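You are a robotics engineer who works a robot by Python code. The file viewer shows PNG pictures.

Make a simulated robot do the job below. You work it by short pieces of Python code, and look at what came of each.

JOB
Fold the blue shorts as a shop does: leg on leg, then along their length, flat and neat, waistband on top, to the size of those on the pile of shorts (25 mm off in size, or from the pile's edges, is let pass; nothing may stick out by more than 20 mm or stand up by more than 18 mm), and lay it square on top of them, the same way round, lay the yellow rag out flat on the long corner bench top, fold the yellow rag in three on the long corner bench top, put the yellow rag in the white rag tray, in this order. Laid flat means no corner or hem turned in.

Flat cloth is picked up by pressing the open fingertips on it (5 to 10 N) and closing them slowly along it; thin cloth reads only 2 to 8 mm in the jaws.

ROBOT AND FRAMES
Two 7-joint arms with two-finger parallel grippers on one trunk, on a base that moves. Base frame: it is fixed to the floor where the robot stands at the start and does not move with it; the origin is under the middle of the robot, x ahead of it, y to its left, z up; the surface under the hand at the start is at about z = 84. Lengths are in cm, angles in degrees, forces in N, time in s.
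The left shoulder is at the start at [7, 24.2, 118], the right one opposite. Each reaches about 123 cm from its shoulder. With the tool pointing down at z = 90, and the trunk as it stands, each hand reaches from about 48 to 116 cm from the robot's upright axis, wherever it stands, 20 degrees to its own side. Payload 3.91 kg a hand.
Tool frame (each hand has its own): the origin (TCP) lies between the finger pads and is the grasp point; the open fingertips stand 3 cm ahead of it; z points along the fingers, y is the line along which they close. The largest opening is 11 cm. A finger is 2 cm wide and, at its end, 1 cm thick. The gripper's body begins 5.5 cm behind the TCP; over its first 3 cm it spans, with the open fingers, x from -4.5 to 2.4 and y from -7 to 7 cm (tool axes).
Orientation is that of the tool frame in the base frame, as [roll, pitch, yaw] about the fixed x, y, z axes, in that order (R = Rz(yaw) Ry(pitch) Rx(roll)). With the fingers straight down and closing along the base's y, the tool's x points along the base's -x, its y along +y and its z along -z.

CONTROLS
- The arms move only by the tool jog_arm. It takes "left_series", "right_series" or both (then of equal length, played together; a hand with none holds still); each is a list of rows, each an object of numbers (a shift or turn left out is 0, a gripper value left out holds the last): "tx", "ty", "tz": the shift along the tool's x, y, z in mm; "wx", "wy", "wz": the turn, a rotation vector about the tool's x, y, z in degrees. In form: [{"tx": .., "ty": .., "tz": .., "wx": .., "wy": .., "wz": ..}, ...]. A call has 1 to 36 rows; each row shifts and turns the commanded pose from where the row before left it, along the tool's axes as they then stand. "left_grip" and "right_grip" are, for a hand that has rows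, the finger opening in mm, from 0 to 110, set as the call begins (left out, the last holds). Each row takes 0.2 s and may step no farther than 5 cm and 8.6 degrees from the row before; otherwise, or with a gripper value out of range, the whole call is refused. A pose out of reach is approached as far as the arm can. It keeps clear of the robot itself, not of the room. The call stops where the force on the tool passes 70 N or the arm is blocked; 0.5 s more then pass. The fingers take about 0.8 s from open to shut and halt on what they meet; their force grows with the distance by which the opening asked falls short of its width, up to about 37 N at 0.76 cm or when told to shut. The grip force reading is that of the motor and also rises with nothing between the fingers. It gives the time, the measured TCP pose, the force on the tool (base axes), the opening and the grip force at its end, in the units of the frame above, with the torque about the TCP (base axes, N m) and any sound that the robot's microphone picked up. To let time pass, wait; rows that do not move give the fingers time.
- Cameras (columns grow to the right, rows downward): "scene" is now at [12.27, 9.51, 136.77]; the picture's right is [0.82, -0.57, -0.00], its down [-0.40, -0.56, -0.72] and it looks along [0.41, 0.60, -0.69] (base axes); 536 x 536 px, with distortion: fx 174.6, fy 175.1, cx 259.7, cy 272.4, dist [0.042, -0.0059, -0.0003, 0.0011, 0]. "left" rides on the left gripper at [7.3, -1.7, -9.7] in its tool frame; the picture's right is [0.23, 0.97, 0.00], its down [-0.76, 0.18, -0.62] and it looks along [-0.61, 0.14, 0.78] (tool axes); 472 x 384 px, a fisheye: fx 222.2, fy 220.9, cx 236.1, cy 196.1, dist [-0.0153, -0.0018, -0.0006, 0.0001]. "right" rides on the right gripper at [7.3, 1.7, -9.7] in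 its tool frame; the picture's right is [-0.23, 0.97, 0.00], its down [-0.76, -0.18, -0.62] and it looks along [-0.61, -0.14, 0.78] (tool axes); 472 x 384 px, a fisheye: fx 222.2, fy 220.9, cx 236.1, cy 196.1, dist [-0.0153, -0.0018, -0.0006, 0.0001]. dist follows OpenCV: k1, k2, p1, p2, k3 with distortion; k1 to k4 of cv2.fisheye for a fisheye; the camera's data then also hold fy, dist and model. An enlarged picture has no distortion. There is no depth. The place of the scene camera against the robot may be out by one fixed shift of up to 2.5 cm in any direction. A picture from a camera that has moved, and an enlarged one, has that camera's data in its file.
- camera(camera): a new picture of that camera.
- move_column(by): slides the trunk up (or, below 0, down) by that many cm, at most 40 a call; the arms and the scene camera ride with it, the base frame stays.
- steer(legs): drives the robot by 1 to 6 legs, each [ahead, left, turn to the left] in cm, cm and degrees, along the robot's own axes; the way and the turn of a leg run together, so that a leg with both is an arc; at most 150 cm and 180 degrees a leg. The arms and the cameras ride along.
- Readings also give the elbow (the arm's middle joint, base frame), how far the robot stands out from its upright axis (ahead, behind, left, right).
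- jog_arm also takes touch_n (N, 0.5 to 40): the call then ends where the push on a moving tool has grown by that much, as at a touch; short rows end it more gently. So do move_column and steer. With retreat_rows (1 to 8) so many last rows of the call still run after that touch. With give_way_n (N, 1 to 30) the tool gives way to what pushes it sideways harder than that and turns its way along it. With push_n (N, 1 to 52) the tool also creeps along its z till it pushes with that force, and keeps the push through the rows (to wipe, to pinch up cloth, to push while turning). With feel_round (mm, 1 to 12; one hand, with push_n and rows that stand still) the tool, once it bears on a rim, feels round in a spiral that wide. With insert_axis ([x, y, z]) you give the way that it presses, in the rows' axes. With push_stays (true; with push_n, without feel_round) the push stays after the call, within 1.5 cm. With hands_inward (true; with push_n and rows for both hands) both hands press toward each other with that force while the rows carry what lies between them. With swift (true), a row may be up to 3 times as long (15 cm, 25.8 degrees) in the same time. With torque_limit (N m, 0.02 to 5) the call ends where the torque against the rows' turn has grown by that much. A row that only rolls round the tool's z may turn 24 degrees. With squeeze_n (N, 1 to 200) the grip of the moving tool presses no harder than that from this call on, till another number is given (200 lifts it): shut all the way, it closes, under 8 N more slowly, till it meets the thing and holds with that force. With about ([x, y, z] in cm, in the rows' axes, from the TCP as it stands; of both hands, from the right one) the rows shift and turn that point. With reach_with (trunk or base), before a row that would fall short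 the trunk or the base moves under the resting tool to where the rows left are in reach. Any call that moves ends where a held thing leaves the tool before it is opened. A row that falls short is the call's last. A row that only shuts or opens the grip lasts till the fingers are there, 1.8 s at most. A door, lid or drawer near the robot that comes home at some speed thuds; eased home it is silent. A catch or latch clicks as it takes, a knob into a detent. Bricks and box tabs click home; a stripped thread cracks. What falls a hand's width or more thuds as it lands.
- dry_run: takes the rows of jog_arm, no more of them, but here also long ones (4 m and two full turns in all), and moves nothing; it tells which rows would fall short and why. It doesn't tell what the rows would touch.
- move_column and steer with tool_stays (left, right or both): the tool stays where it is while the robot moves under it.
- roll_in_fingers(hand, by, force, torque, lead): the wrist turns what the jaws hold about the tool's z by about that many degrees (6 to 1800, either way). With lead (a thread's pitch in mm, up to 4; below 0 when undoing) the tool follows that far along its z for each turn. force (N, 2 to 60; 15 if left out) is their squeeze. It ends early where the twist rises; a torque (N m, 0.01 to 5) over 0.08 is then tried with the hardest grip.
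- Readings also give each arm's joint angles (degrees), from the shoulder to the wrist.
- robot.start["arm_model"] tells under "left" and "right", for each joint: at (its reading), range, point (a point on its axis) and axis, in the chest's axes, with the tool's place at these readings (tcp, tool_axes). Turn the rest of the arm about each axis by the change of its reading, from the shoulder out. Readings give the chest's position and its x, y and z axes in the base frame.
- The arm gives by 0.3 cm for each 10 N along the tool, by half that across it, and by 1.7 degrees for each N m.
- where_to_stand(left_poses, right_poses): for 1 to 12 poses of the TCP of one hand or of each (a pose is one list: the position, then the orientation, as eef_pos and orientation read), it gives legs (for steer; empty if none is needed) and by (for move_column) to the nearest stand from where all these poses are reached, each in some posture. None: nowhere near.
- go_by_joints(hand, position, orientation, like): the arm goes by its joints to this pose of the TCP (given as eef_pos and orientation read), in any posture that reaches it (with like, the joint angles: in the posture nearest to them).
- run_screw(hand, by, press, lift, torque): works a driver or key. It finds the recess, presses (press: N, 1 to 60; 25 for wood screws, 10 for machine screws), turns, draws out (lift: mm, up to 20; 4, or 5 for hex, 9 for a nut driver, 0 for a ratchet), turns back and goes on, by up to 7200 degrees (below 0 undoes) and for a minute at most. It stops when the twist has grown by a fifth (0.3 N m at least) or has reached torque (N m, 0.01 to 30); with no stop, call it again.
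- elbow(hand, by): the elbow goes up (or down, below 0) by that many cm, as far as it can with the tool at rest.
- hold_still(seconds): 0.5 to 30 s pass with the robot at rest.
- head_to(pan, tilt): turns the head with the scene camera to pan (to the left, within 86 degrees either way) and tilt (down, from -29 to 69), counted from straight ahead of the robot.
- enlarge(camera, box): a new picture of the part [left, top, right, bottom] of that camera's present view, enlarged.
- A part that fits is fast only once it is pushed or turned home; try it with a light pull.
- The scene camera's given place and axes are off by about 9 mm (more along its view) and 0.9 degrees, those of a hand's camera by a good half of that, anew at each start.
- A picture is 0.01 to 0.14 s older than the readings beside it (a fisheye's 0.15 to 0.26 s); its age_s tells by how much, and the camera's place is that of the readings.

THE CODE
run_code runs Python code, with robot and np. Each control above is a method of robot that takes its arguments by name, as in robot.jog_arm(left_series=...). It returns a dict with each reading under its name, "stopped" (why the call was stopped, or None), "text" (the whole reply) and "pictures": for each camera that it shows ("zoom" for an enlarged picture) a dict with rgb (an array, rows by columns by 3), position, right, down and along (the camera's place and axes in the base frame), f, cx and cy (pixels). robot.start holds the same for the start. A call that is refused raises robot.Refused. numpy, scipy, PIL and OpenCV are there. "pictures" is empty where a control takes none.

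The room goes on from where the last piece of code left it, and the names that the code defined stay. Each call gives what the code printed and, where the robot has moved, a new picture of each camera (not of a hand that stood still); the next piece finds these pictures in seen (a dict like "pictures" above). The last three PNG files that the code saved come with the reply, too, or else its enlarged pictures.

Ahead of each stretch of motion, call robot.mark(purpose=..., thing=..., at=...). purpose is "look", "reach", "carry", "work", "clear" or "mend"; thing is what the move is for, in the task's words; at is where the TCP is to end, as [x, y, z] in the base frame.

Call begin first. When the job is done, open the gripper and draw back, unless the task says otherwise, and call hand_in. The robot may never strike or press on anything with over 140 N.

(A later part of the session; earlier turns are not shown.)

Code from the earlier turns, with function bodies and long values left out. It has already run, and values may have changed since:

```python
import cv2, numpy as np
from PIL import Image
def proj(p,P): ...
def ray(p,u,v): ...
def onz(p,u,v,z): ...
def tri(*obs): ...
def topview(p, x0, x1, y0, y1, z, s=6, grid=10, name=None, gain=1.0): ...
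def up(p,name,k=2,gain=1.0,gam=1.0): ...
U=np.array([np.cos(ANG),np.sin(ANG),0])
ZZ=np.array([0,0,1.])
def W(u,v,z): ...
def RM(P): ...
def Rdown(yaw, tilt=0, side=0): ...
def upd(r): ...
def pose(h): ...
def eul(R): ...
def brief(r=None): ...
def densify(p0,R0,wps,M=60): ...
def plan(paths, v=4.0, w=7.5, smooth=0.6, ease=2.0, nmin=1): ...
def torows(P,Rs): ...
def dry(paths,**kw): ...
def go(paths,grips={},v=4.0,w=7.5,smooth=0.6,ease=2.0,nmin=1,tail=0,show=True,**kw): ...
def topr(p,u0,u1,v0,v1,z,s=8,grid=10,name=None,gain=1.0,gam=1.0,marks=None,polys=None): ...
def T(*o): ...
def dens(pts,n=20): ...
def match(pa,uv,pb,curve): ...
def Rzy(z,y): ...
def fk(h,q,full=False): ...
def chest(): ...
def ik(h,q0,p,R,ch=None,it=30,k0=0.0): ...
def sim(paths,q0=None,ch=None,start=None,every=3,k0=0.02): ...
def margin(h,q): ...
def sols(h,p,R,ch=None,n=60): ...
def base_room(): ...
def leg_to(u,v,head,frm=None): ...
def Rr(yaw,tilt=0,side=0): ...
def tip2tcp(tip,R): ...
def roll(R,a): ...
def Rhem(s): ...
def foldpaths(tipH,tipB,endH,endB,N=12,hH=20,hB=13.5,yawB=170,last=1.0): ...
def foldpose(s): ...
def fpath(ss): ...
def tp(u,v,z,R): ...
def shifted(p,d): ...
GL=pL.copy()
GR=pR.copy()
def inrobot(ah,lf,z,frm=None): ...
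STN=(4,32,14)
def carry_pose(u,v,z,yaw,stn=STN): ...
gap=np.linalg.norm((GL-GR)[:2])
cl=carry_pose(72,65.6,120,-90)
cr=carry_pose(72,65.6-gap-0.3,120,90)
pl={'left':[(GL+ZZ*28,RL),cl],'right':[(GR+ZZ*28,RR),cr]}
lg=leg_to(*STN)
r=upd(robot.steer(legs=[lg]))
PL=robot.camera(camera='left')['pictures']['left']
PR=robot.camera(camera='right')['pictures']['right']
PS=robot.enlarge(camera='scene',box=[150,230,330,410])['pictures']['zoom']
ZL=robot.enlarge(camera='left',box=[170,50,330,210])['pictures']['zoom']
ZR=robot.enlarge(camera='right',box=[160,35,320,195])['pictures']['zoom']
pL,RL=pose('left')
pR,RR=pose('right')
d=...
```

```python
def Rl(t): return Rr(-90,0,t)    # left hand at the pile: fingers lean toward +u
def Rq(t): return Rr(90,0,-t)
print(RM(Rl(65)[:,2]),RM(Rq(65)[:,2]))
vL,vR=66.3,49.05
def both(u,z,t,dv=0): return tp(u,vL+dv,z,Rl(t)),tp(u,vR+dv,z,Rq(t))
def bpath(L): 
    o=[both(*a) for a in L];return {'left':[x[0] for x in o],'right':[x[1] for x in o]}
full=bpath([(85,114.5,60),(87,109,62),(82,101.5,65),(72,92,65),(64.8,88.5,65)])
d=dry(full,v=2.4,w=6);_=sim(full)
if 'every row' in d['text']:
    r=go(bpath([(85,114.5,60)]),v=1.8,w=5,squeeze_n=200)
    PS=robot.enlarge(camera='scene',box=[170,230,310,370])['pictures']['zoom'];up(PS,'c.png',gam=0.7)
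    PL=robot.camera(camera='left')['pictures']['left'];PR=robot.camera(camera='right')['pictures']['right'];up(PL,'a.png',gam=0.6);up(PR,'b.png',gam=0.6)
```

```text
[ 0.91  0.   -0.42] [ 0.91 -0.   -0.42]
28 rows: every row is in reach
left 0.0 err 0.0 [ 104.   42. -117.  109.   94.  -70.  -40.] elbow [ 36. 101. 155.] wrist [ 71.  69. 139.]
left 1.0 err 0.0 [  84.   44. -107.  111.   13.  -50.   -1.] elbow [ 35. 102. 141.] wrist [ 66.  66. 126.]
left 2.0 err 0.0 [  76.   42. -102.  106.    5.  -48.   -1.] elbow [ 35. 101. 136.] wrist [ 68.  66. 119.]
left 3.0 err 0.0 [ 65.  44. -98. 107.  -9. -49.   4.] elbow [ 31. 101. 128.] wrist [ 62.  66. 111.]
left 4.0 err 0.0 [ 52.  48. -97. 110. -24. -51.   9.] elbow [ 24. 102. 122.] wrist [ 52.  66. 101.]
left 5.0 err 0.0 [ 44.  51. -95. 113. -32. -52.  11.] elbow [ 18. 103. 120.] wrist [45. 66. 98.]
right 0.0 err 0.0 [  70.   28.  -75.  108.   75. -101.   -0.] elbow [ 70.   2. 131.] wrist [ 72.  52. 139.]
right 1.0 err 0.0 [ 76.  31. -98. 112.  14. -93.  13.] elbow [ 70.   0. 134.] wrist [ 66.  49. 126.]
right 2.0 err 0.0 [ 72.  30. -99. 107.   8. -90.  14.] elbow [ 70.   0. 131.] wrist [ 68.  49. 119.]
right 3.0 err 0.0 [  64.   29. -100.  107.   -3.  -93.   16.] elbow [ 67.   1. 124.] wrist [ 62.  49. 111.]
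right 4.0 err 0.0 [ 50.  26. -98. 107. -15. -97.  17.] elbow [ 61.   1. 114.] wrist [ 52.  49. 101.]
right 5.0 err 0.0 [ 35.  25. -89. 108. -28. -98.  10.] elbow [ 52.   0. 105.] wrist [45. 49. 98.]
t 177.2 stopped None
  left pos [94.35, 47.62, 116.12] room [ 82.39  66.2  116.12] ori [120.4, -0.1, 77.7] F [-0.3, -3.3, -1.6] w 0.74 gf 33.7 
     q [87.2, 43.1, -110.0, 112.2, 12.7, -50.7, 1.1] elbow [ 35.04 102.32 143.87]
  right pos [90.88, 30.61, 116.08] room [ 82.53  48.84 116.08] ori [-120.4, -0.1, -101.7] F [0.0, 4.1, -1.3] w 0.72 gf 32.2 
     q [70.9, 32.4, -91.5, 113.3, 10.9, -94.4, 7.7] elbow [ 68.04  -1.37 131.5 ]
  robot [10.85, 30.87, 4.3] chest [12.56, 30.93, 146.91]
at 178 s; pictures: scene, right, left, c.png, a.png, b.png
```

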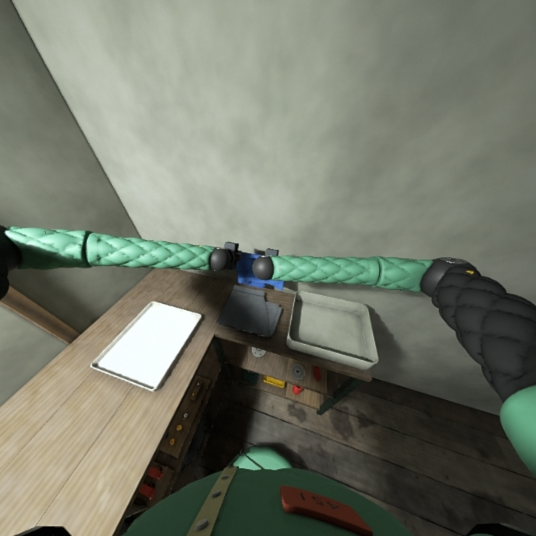

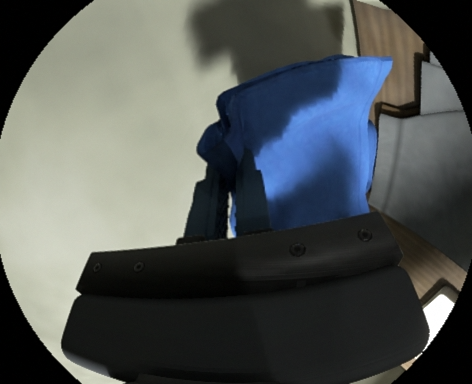

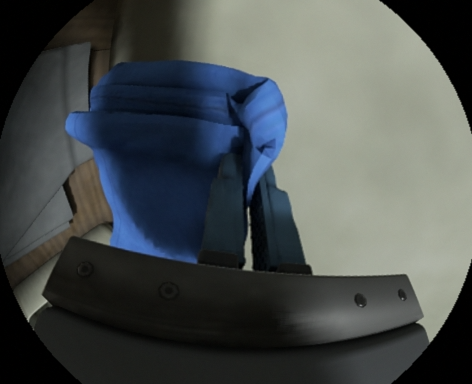

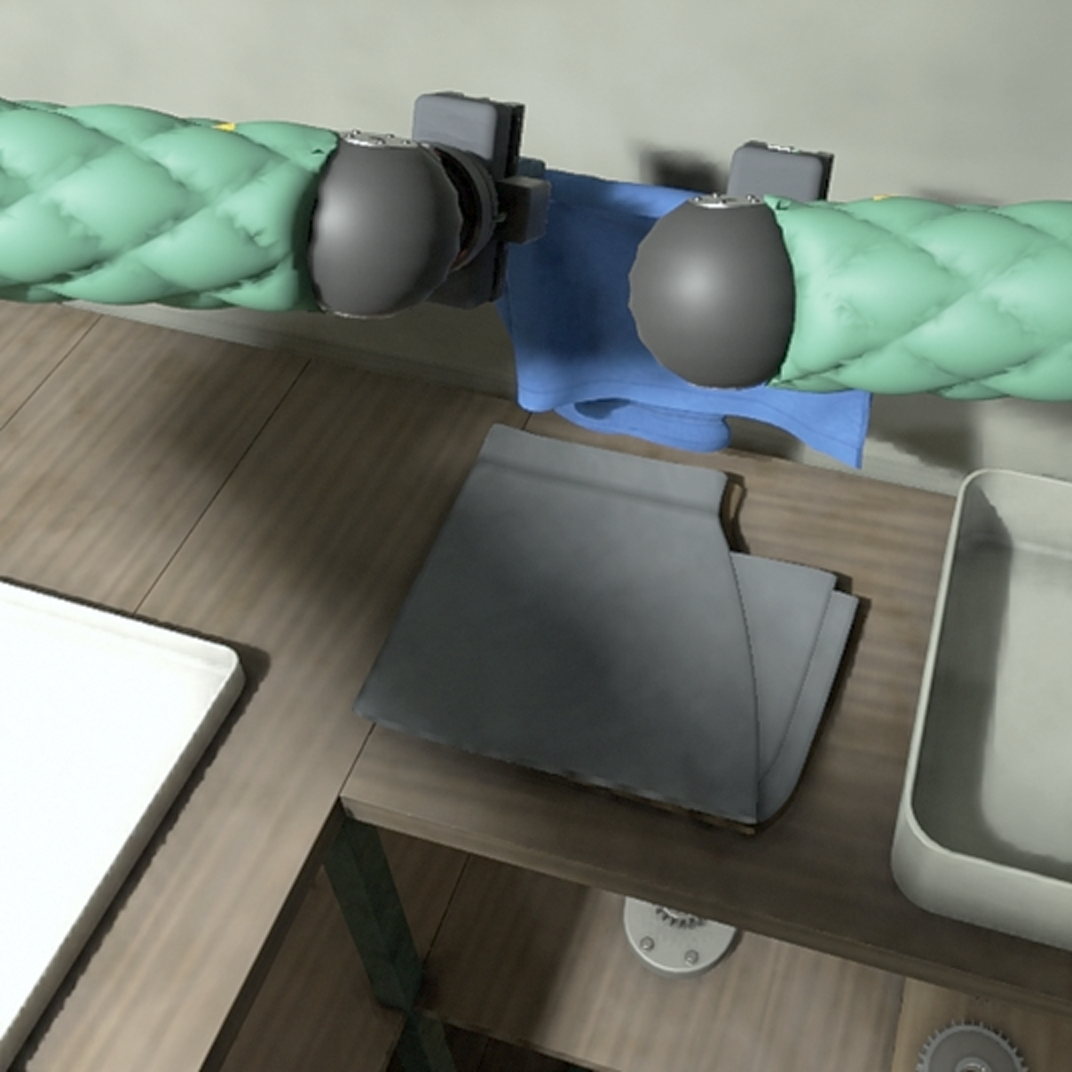

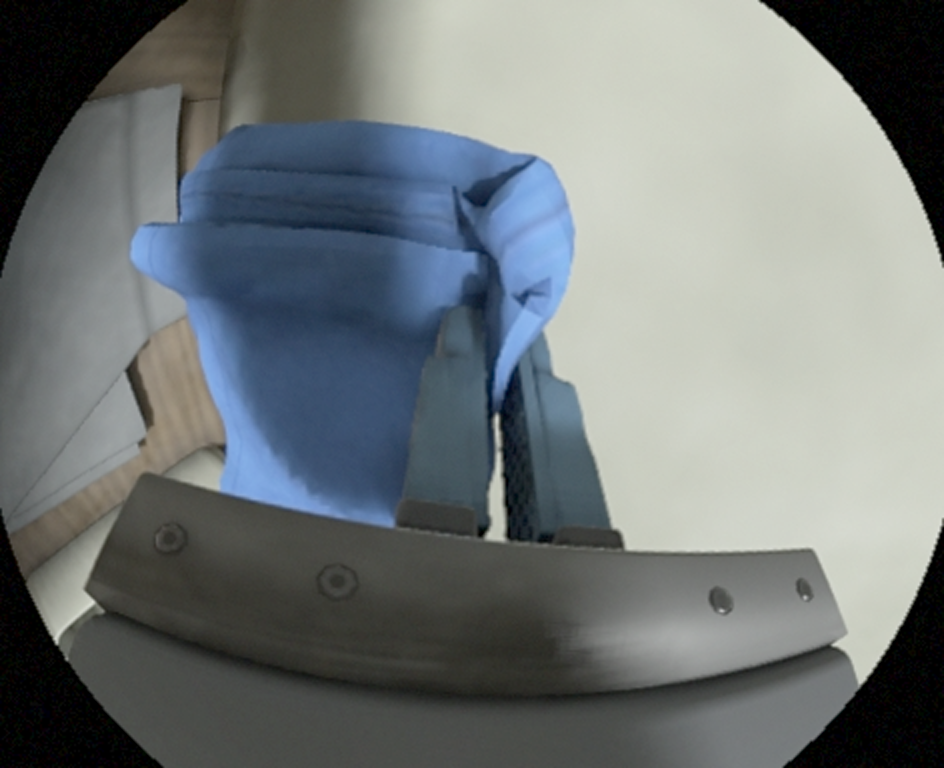

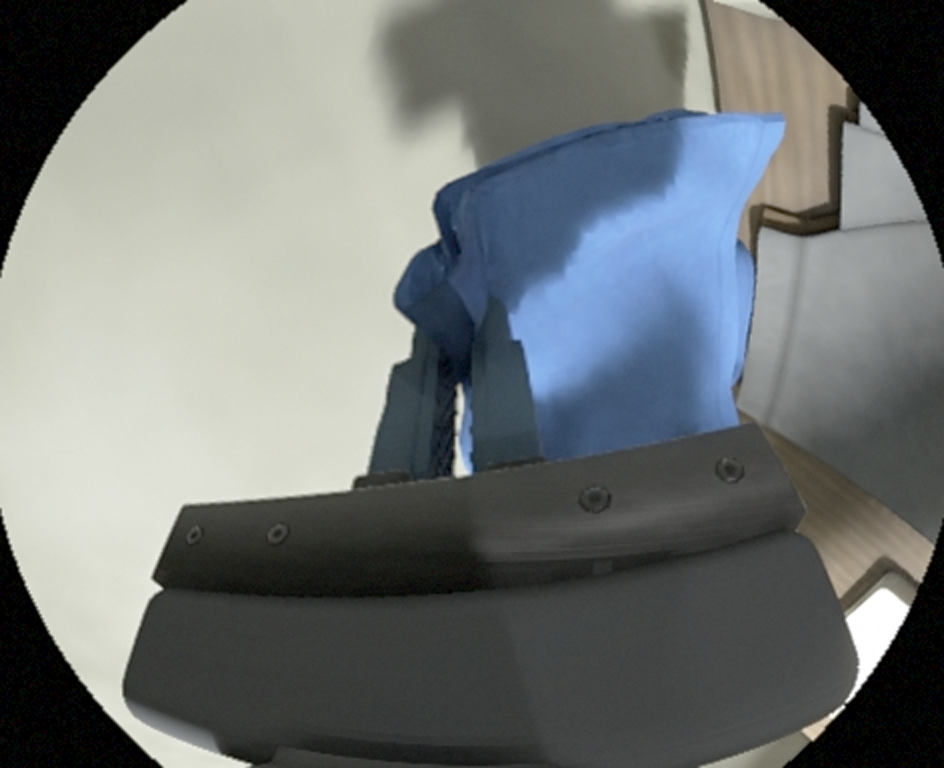

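```python
print('hem outer',T((PS,860/2,467/2),(PR,785/2,118/2)))
print('hem inner',T((PS,522/2,407/2),(PL,133/2,240/2)))
print('rim right',T((PS,728/2,440/2),(PR,748/2,250/2)))
print('rim left',T((PS,557/2,412/2),(PL,182/2,185/2)),T((PS,575/2,420/2),(PR,738/2,383/2)))
print('pile far corners',T((PS,726/2,474/2),(PR,762/2,228/2)),T((PS,495/2,423/2),(PL,181/2,86/2)),T((PR,741/2,405/2),(PL,181/2,86/2)))
print('wall foot',RM(onz(PR,718/2,110/2,84)),RM(onz(PL,222/2,130/2,84)))
up(robot.enlarge(camera='scene',box=[230,262,290,302])['pictures']['zoom'],'c.png',gam=0.7)
up(robot.enlarge(camera='left',box=[55,50,165,160])['pictures']['zoom'],'a.png',gam=0.6)
up(robot.enlarge(camera='right',box=[310,45,420,215])['pictures']['zoom'],'b.png',gam=0.6)
```

```text
hem outer (array([81.35, 42.97, 99.43]), [0.24, 0.24])
hem inner (array([79.96, 66.18, 99.32]), [0.39, 0.39])
rim right (array([86.17, 52.79, 93.89]), [0.06, 0.06])
rim left (array([86.01, 66.36, 92.59]), [0.49, 0.49]) (array([86.23, 64.66, 92.55]), [0.02, 0.02])
pile far corners (array([87.99, 53.24, 87.97]), [0.13, 0.13]) (array([87.78, 72.69, 87.77]), [0.56, 0.56]) (array([88.45, 73.  , 85.69]), [0.2, 0.2])
wall foot [93.94 44.66 84.  ] [93.32 68.68 84.  ]
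at 178 s; pictures: c.png, a.png, b.png
```

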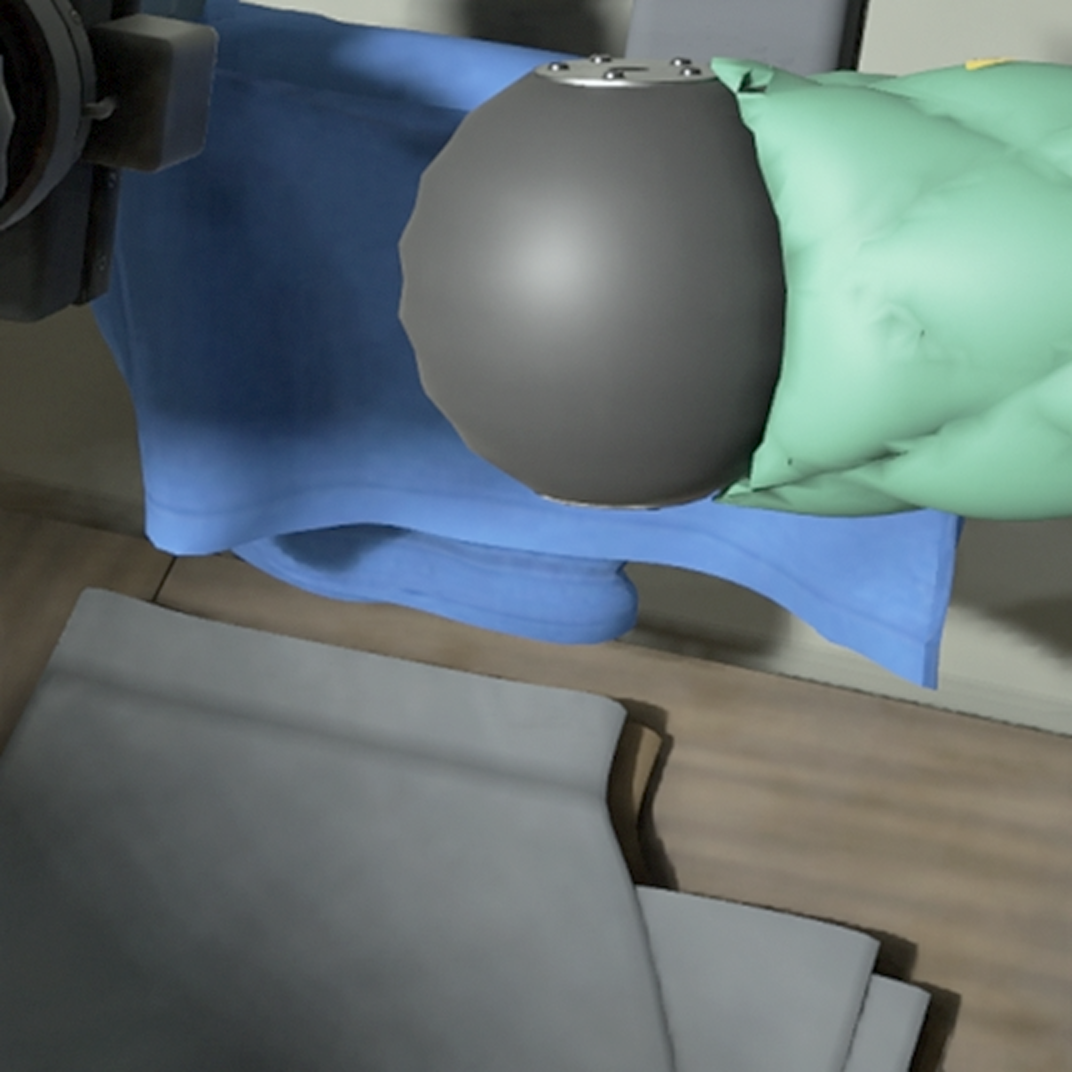

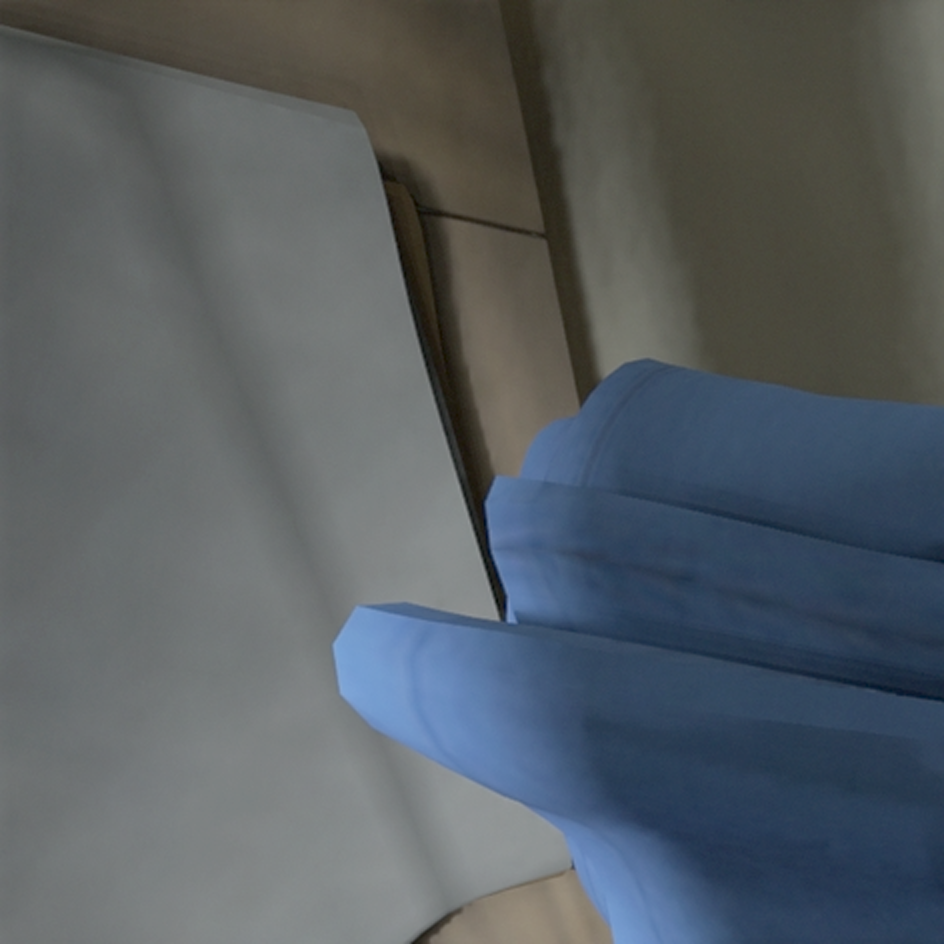

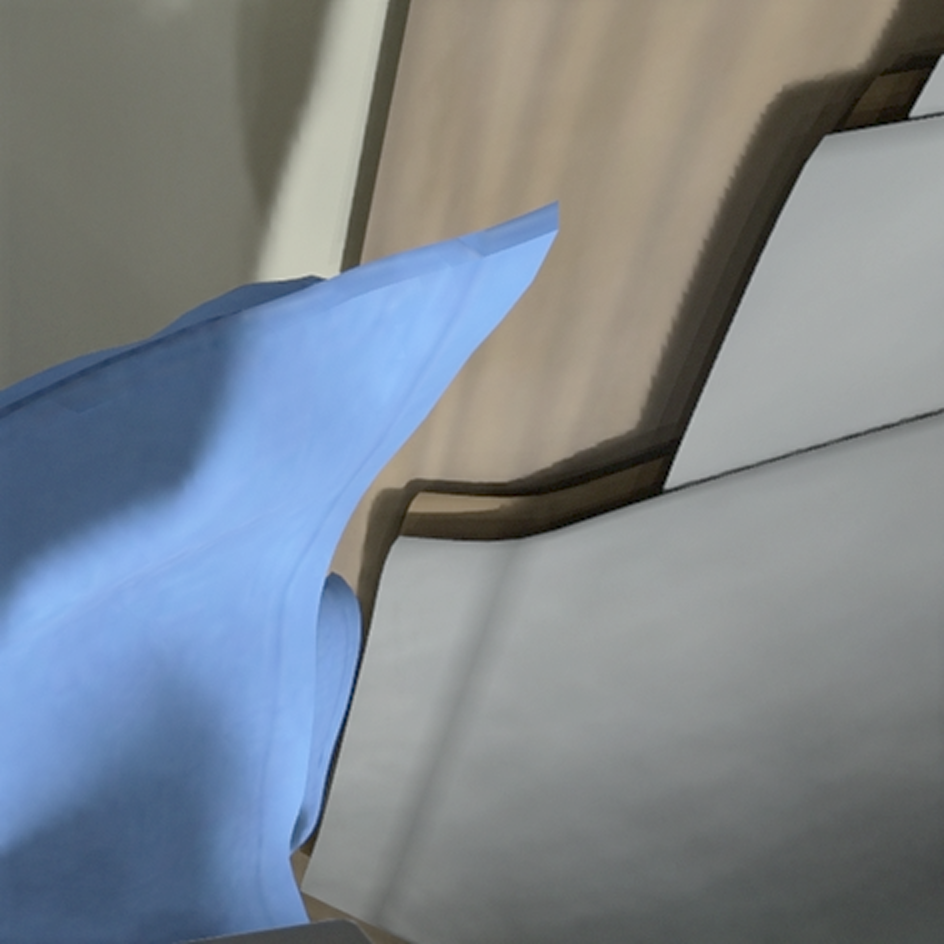

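```python
vL,vR=66.3,49.25
r=go(bpath([(87.6,111.5,60),(87.7,108.2,60),(86.0,105.6,61),(84.3,103.6,62)]),v=1.0,w=5,smooth=0.6)
def three(sb=(170,230,310,370),gam=0.6):
    global PS,PL,PR
    PS=robot.enlarge(camera='scene',box=list(sb))['pictures']['zoom'];up(PS,'c.png',gam=0.7)
    PL=robot.camera(camera='left')['pictures']['left'];PR=robot.camera(camera='right')['pictures']['right'];up(PL,'a.png',gam=gam);up(PR,'b.png',gam=gam)
three()
```

```text
t 182.3 stopped None
  left pos [93.81, 47.76, 104.79] room [ 81.83  66.22 104.79] ori [117.8, -0.2, 78.7] F [0.2, -0.6, -0.6] w 0.69 gf 34.2 
     q [76.3, 41.2, -109.2, 106.6, -2.6, -50.4, 8.4] elbow [ 35.07 100.92 135.14]
  right pos [90.13, 31.14, 104.96] room [ 81.69  49.2  104.96] ori [-117.7, 0.3, -102.3] F [-0.9, 0.1, -1.1] w 0.72 gf 31.7 
     q [64.9, 30.2, -96.5, 107.4, 1.1, -91.3, 13.6] elbow [ 66.7    0.01 125.89]
  robot [10.85, 30.87, 4.3] chest [12.54, 30.79, 146.74]
at 183 s; pictures: scene, right, left, c.png, a.png, b.png
```

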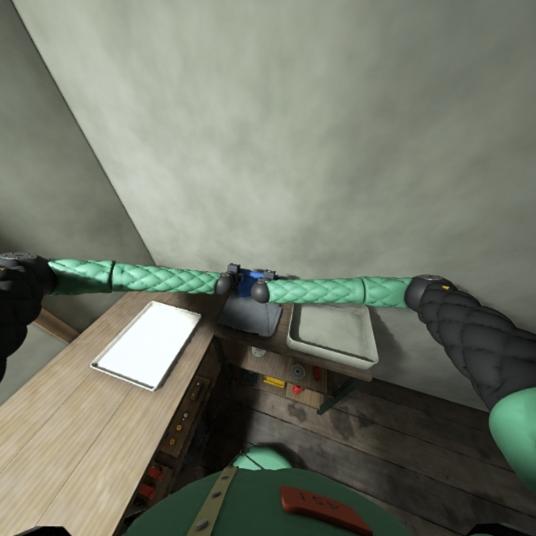

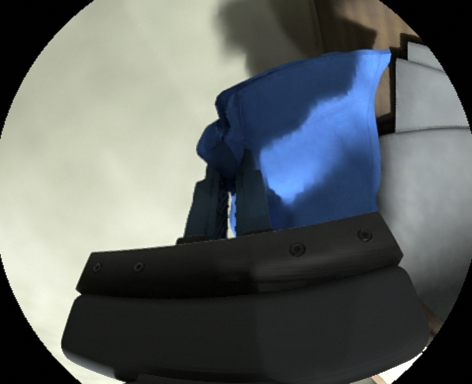

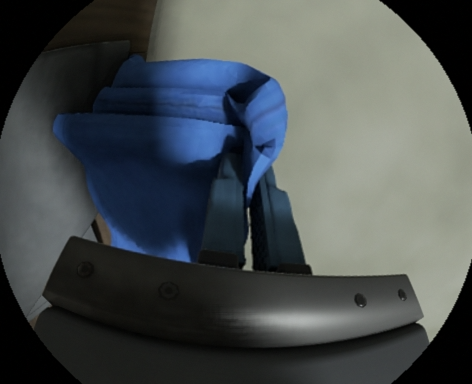

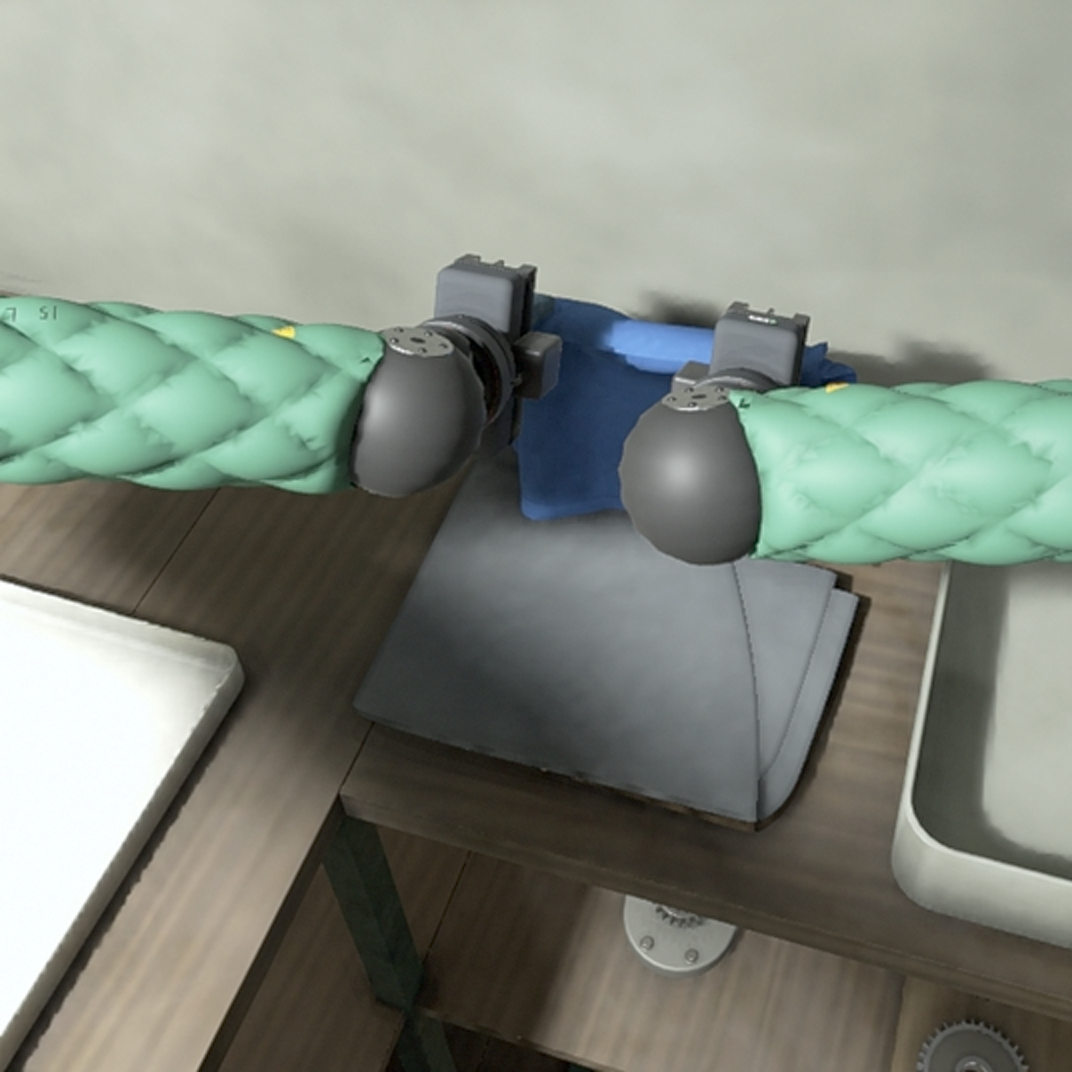

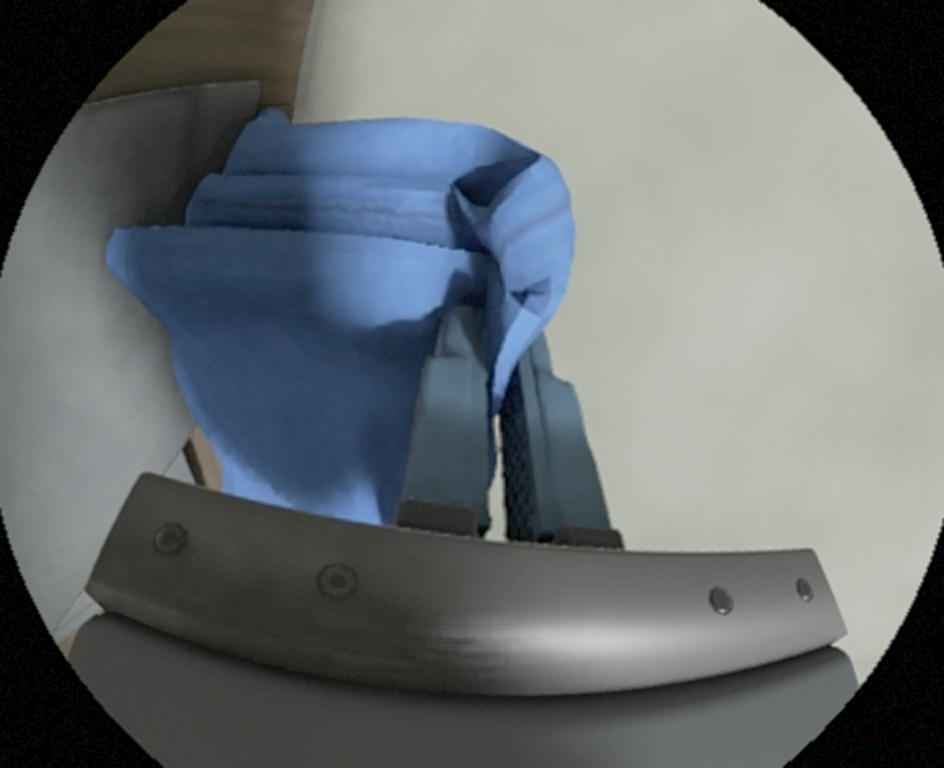

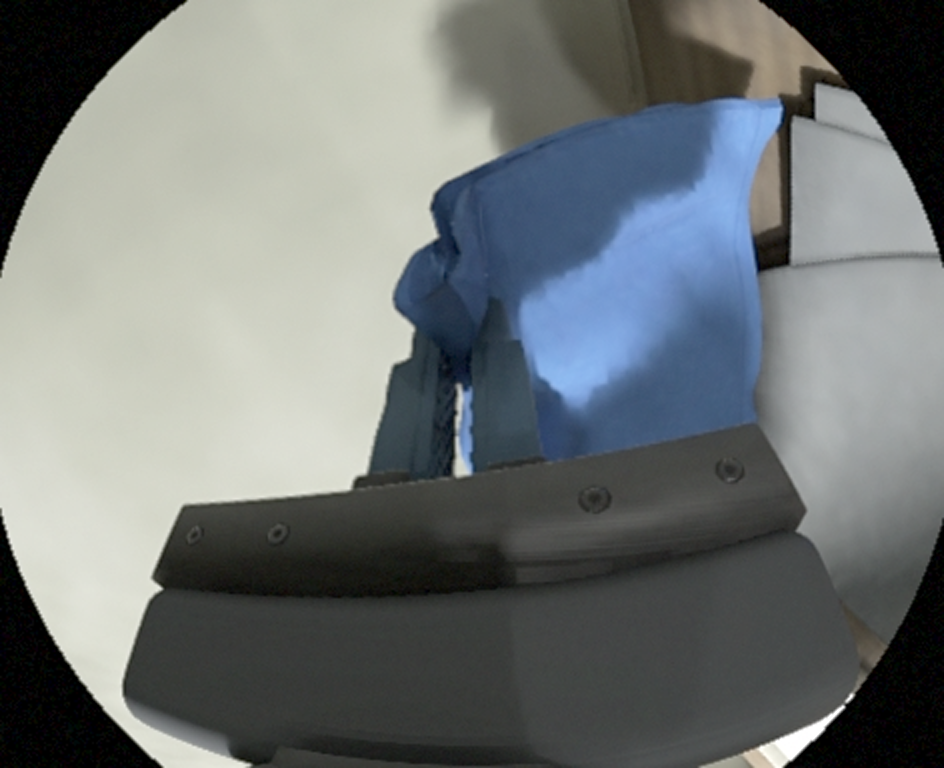

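```python
r=go(bpath([(80.5,101.6,63),(76,98.0,64),(72.5,95,65)]),v=1.2,w=5,smooth=0.6)
three()
```

```text
t 186.0 stopped None
  left pos [82.01, 50.29, 96.52] room [69.76 66.24 96.52] ori [114.8, 0.3, 77.7] F [0.3, -0.5, -0.9] w 0.69 gf 33.3 
     q [65.7, 46.6, -111.2, 113.0, -21.6, -54.9, 16.5] elbow [ 28.36 102.76 129.37]
  right pos [78.47, 33.78, 96.27] room [69.73 49.36 96.27] ori [-115.1, 0.1, -102.0] F [0.2, -0.2, 0.1] w 0.72 gf 31.6 
     q [57.5, 26.5, -103.6, 109.9, -9.7, -99.8, 20.7] elbow [ 63.8    2.47 119.19]
  robot [10.85, 30.87, 4.3] chest [12.24, 31.12, 146.74]
at 186 s; pictures: scene, right, left, c.png, a.png, b.png
```

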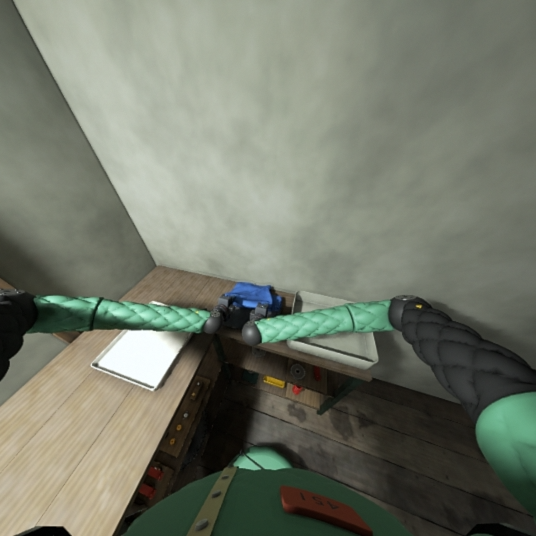

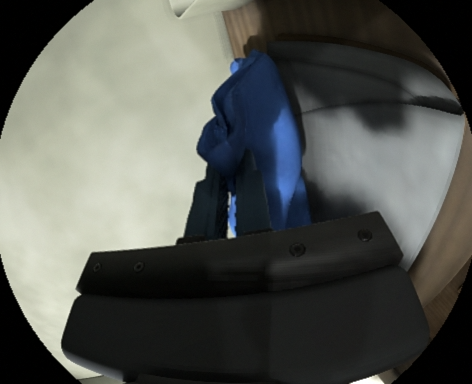

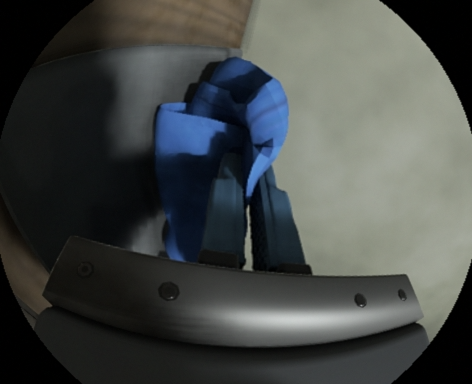

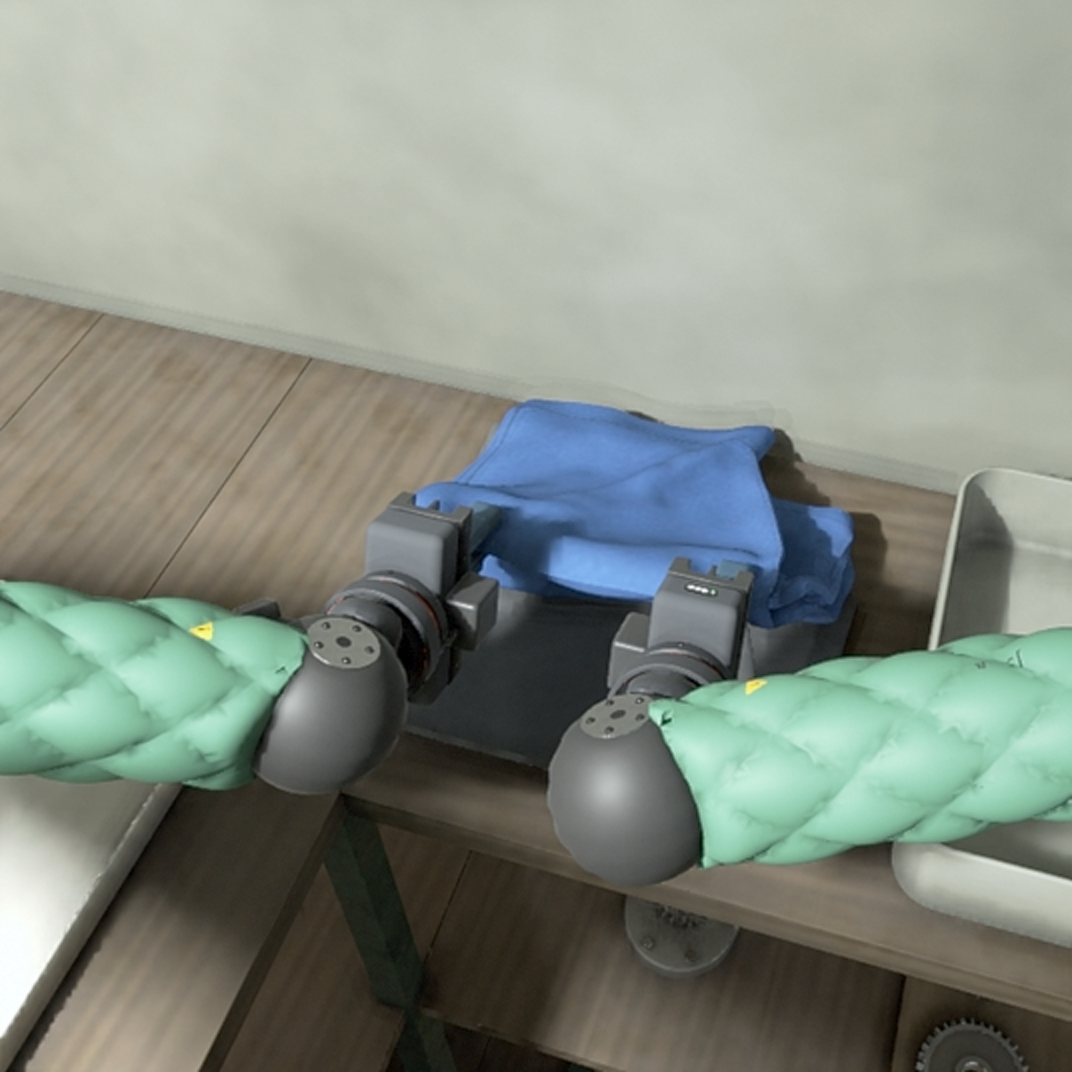

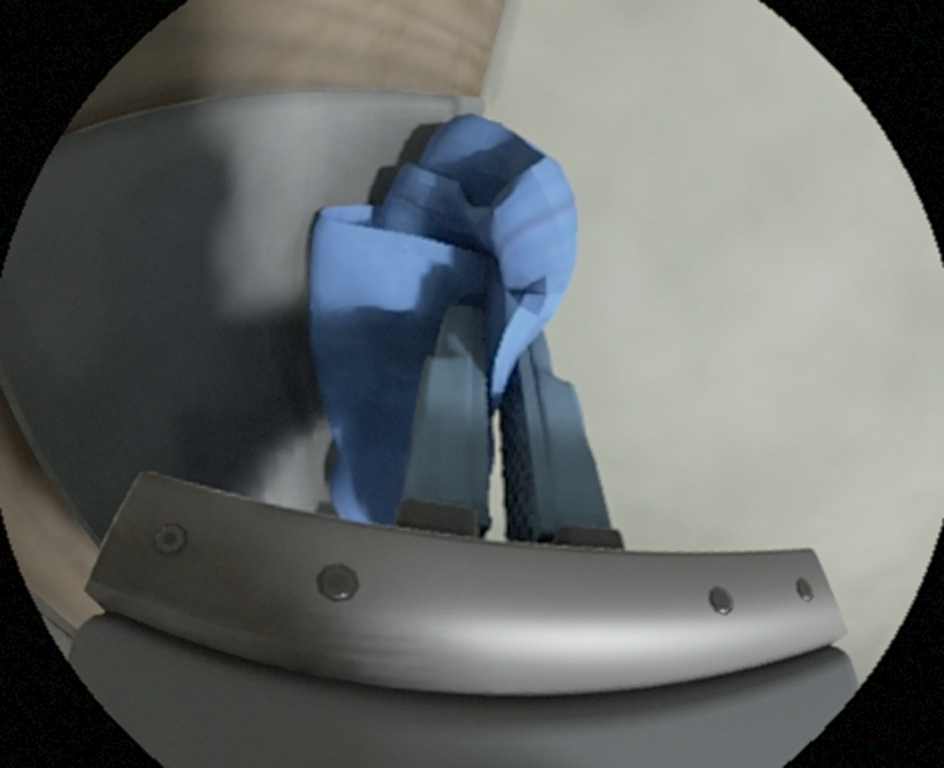

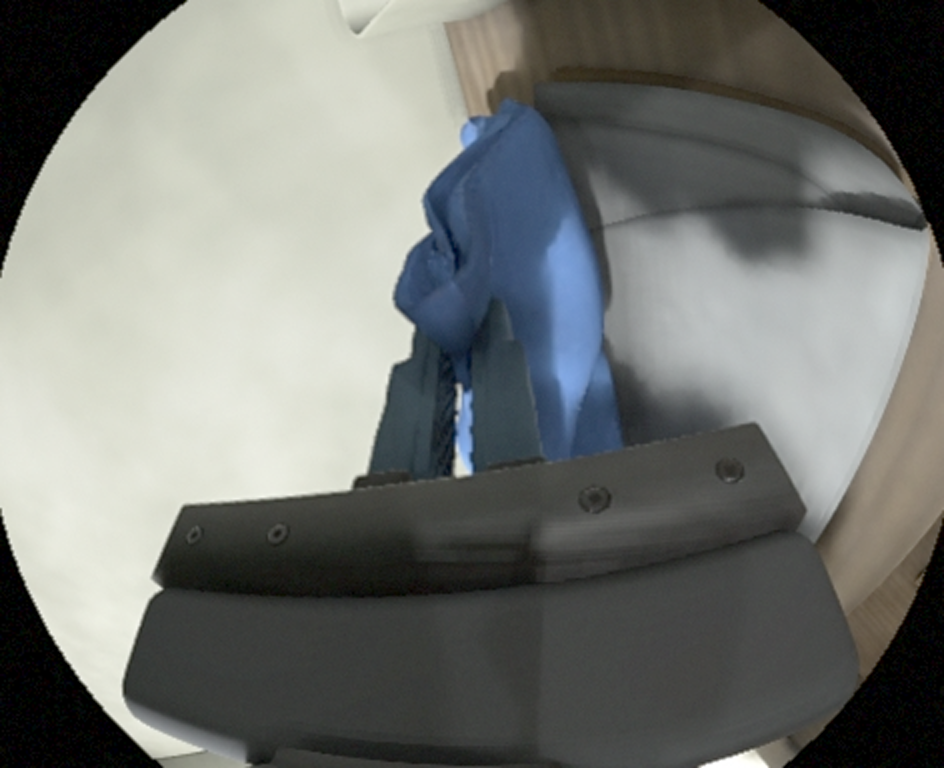

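```python
# pile outline as this scene camera sees it (from the picture before the lay-down)
pile_px=[(355,708),(495,423),(726,474),(720,520),(730,552),(836,572),(834,590),(857,597),(800,775),(757,823)]
pile_poly=[RM(onz(PS,u/2,v/2,86.6)) for u,v in pile_px];print(np.array(pile_poly).round(1))
topr(PS,54,98,34,80,88.0,s=20,grid=2,gam=0.7,name='a.png',polys=[pile_poly])
topr(PL,54,98,50,80,87.5,s=20,grid=2,gam=0.6,name='b.png')
topr(PR,54,98,34,64,86.5,s=20,grid=2,gam=0.6,name='c.png')
```

```text
[[62.4 72.1 86.6]
 [89.2 73.  86.6]
 [89.1 53.7 86.6]
 [84.6 52.9 86.6]
 [81.9 51.4 86.6]
 [82.2 43.6 86.6]
 [80.6 43.4 86.6]
 [80.5 41.7 86.6]
 [65.8 42.6 86.6]
 [61.9 44.5 86.6]]
at 186 s; pictures: a.png, b.png, c.png
```

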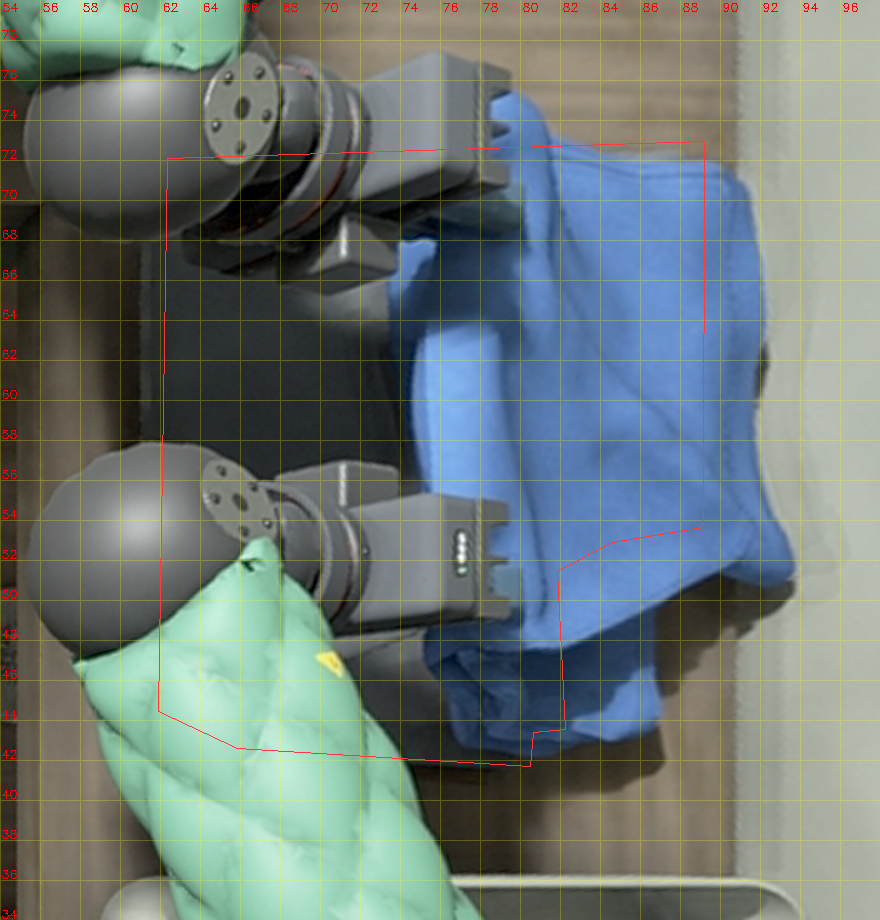

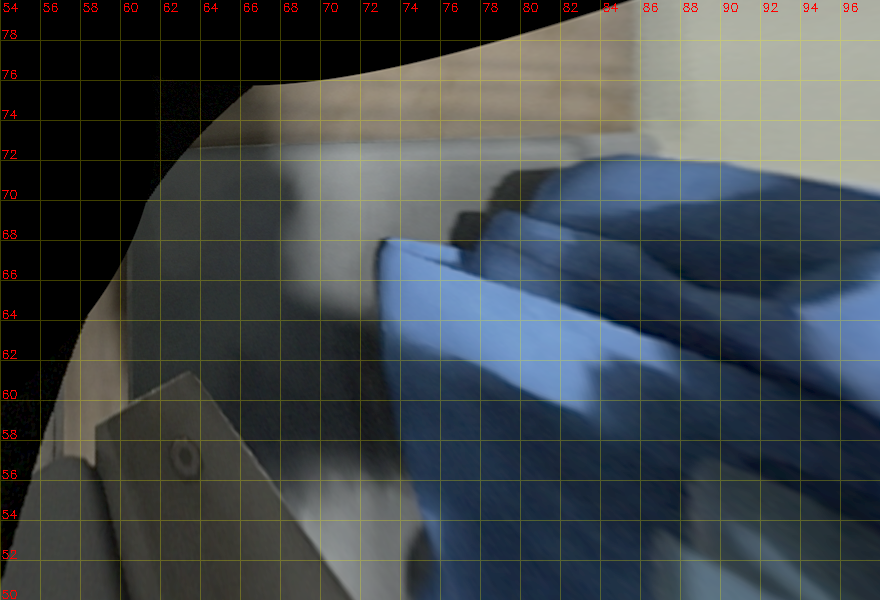

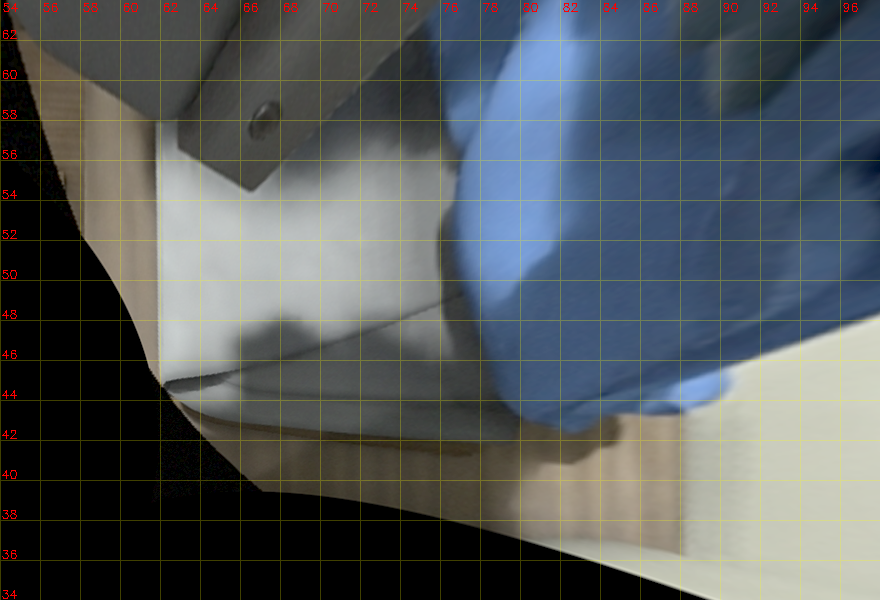

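```python
r=go(bpath([(69,92,65),(66.5,90,65),(64.9,89.0,65)]),v=1.0,w=5,smooth=0.6)
three()
topr(PS,54,98,34,80,88.0,s=20,grid=2,gam=0.7,name='d.png',polys=[pile_poly])
```

```text
t 188.9 stopped None
  left pos [74.74, 52.0, 90.04] room [62.3  66.4  90.04] ori [115.1, -0.1, 78.2] F [0.1, -2.7, 0.6] w 0.69 gf 33.2 
     q [58.1, 48.7, -112.5, 113.9, -31.1, -57.9, 20.1] elbow [ 23.91 103.22 124.97]
  right pos [70.94, 35.12, 90.11] room [62.09 49.1  90.11] ori [-114.9, -0.5, -101.7] F [1.4, 2.4, 0.8] w 0.72 gf 31.8 
     q [51.6, 23.7, -107.3, 108.9, -15.1, -103.9, 23.9] elbow [ 60.76   4.01 114.19]
  robot [10.85, 30.87, 4.3] chest [12.13, 31.1, 146.62]
at 189 s; pictures: scene, right, left, a.png, b.png, d.png
```

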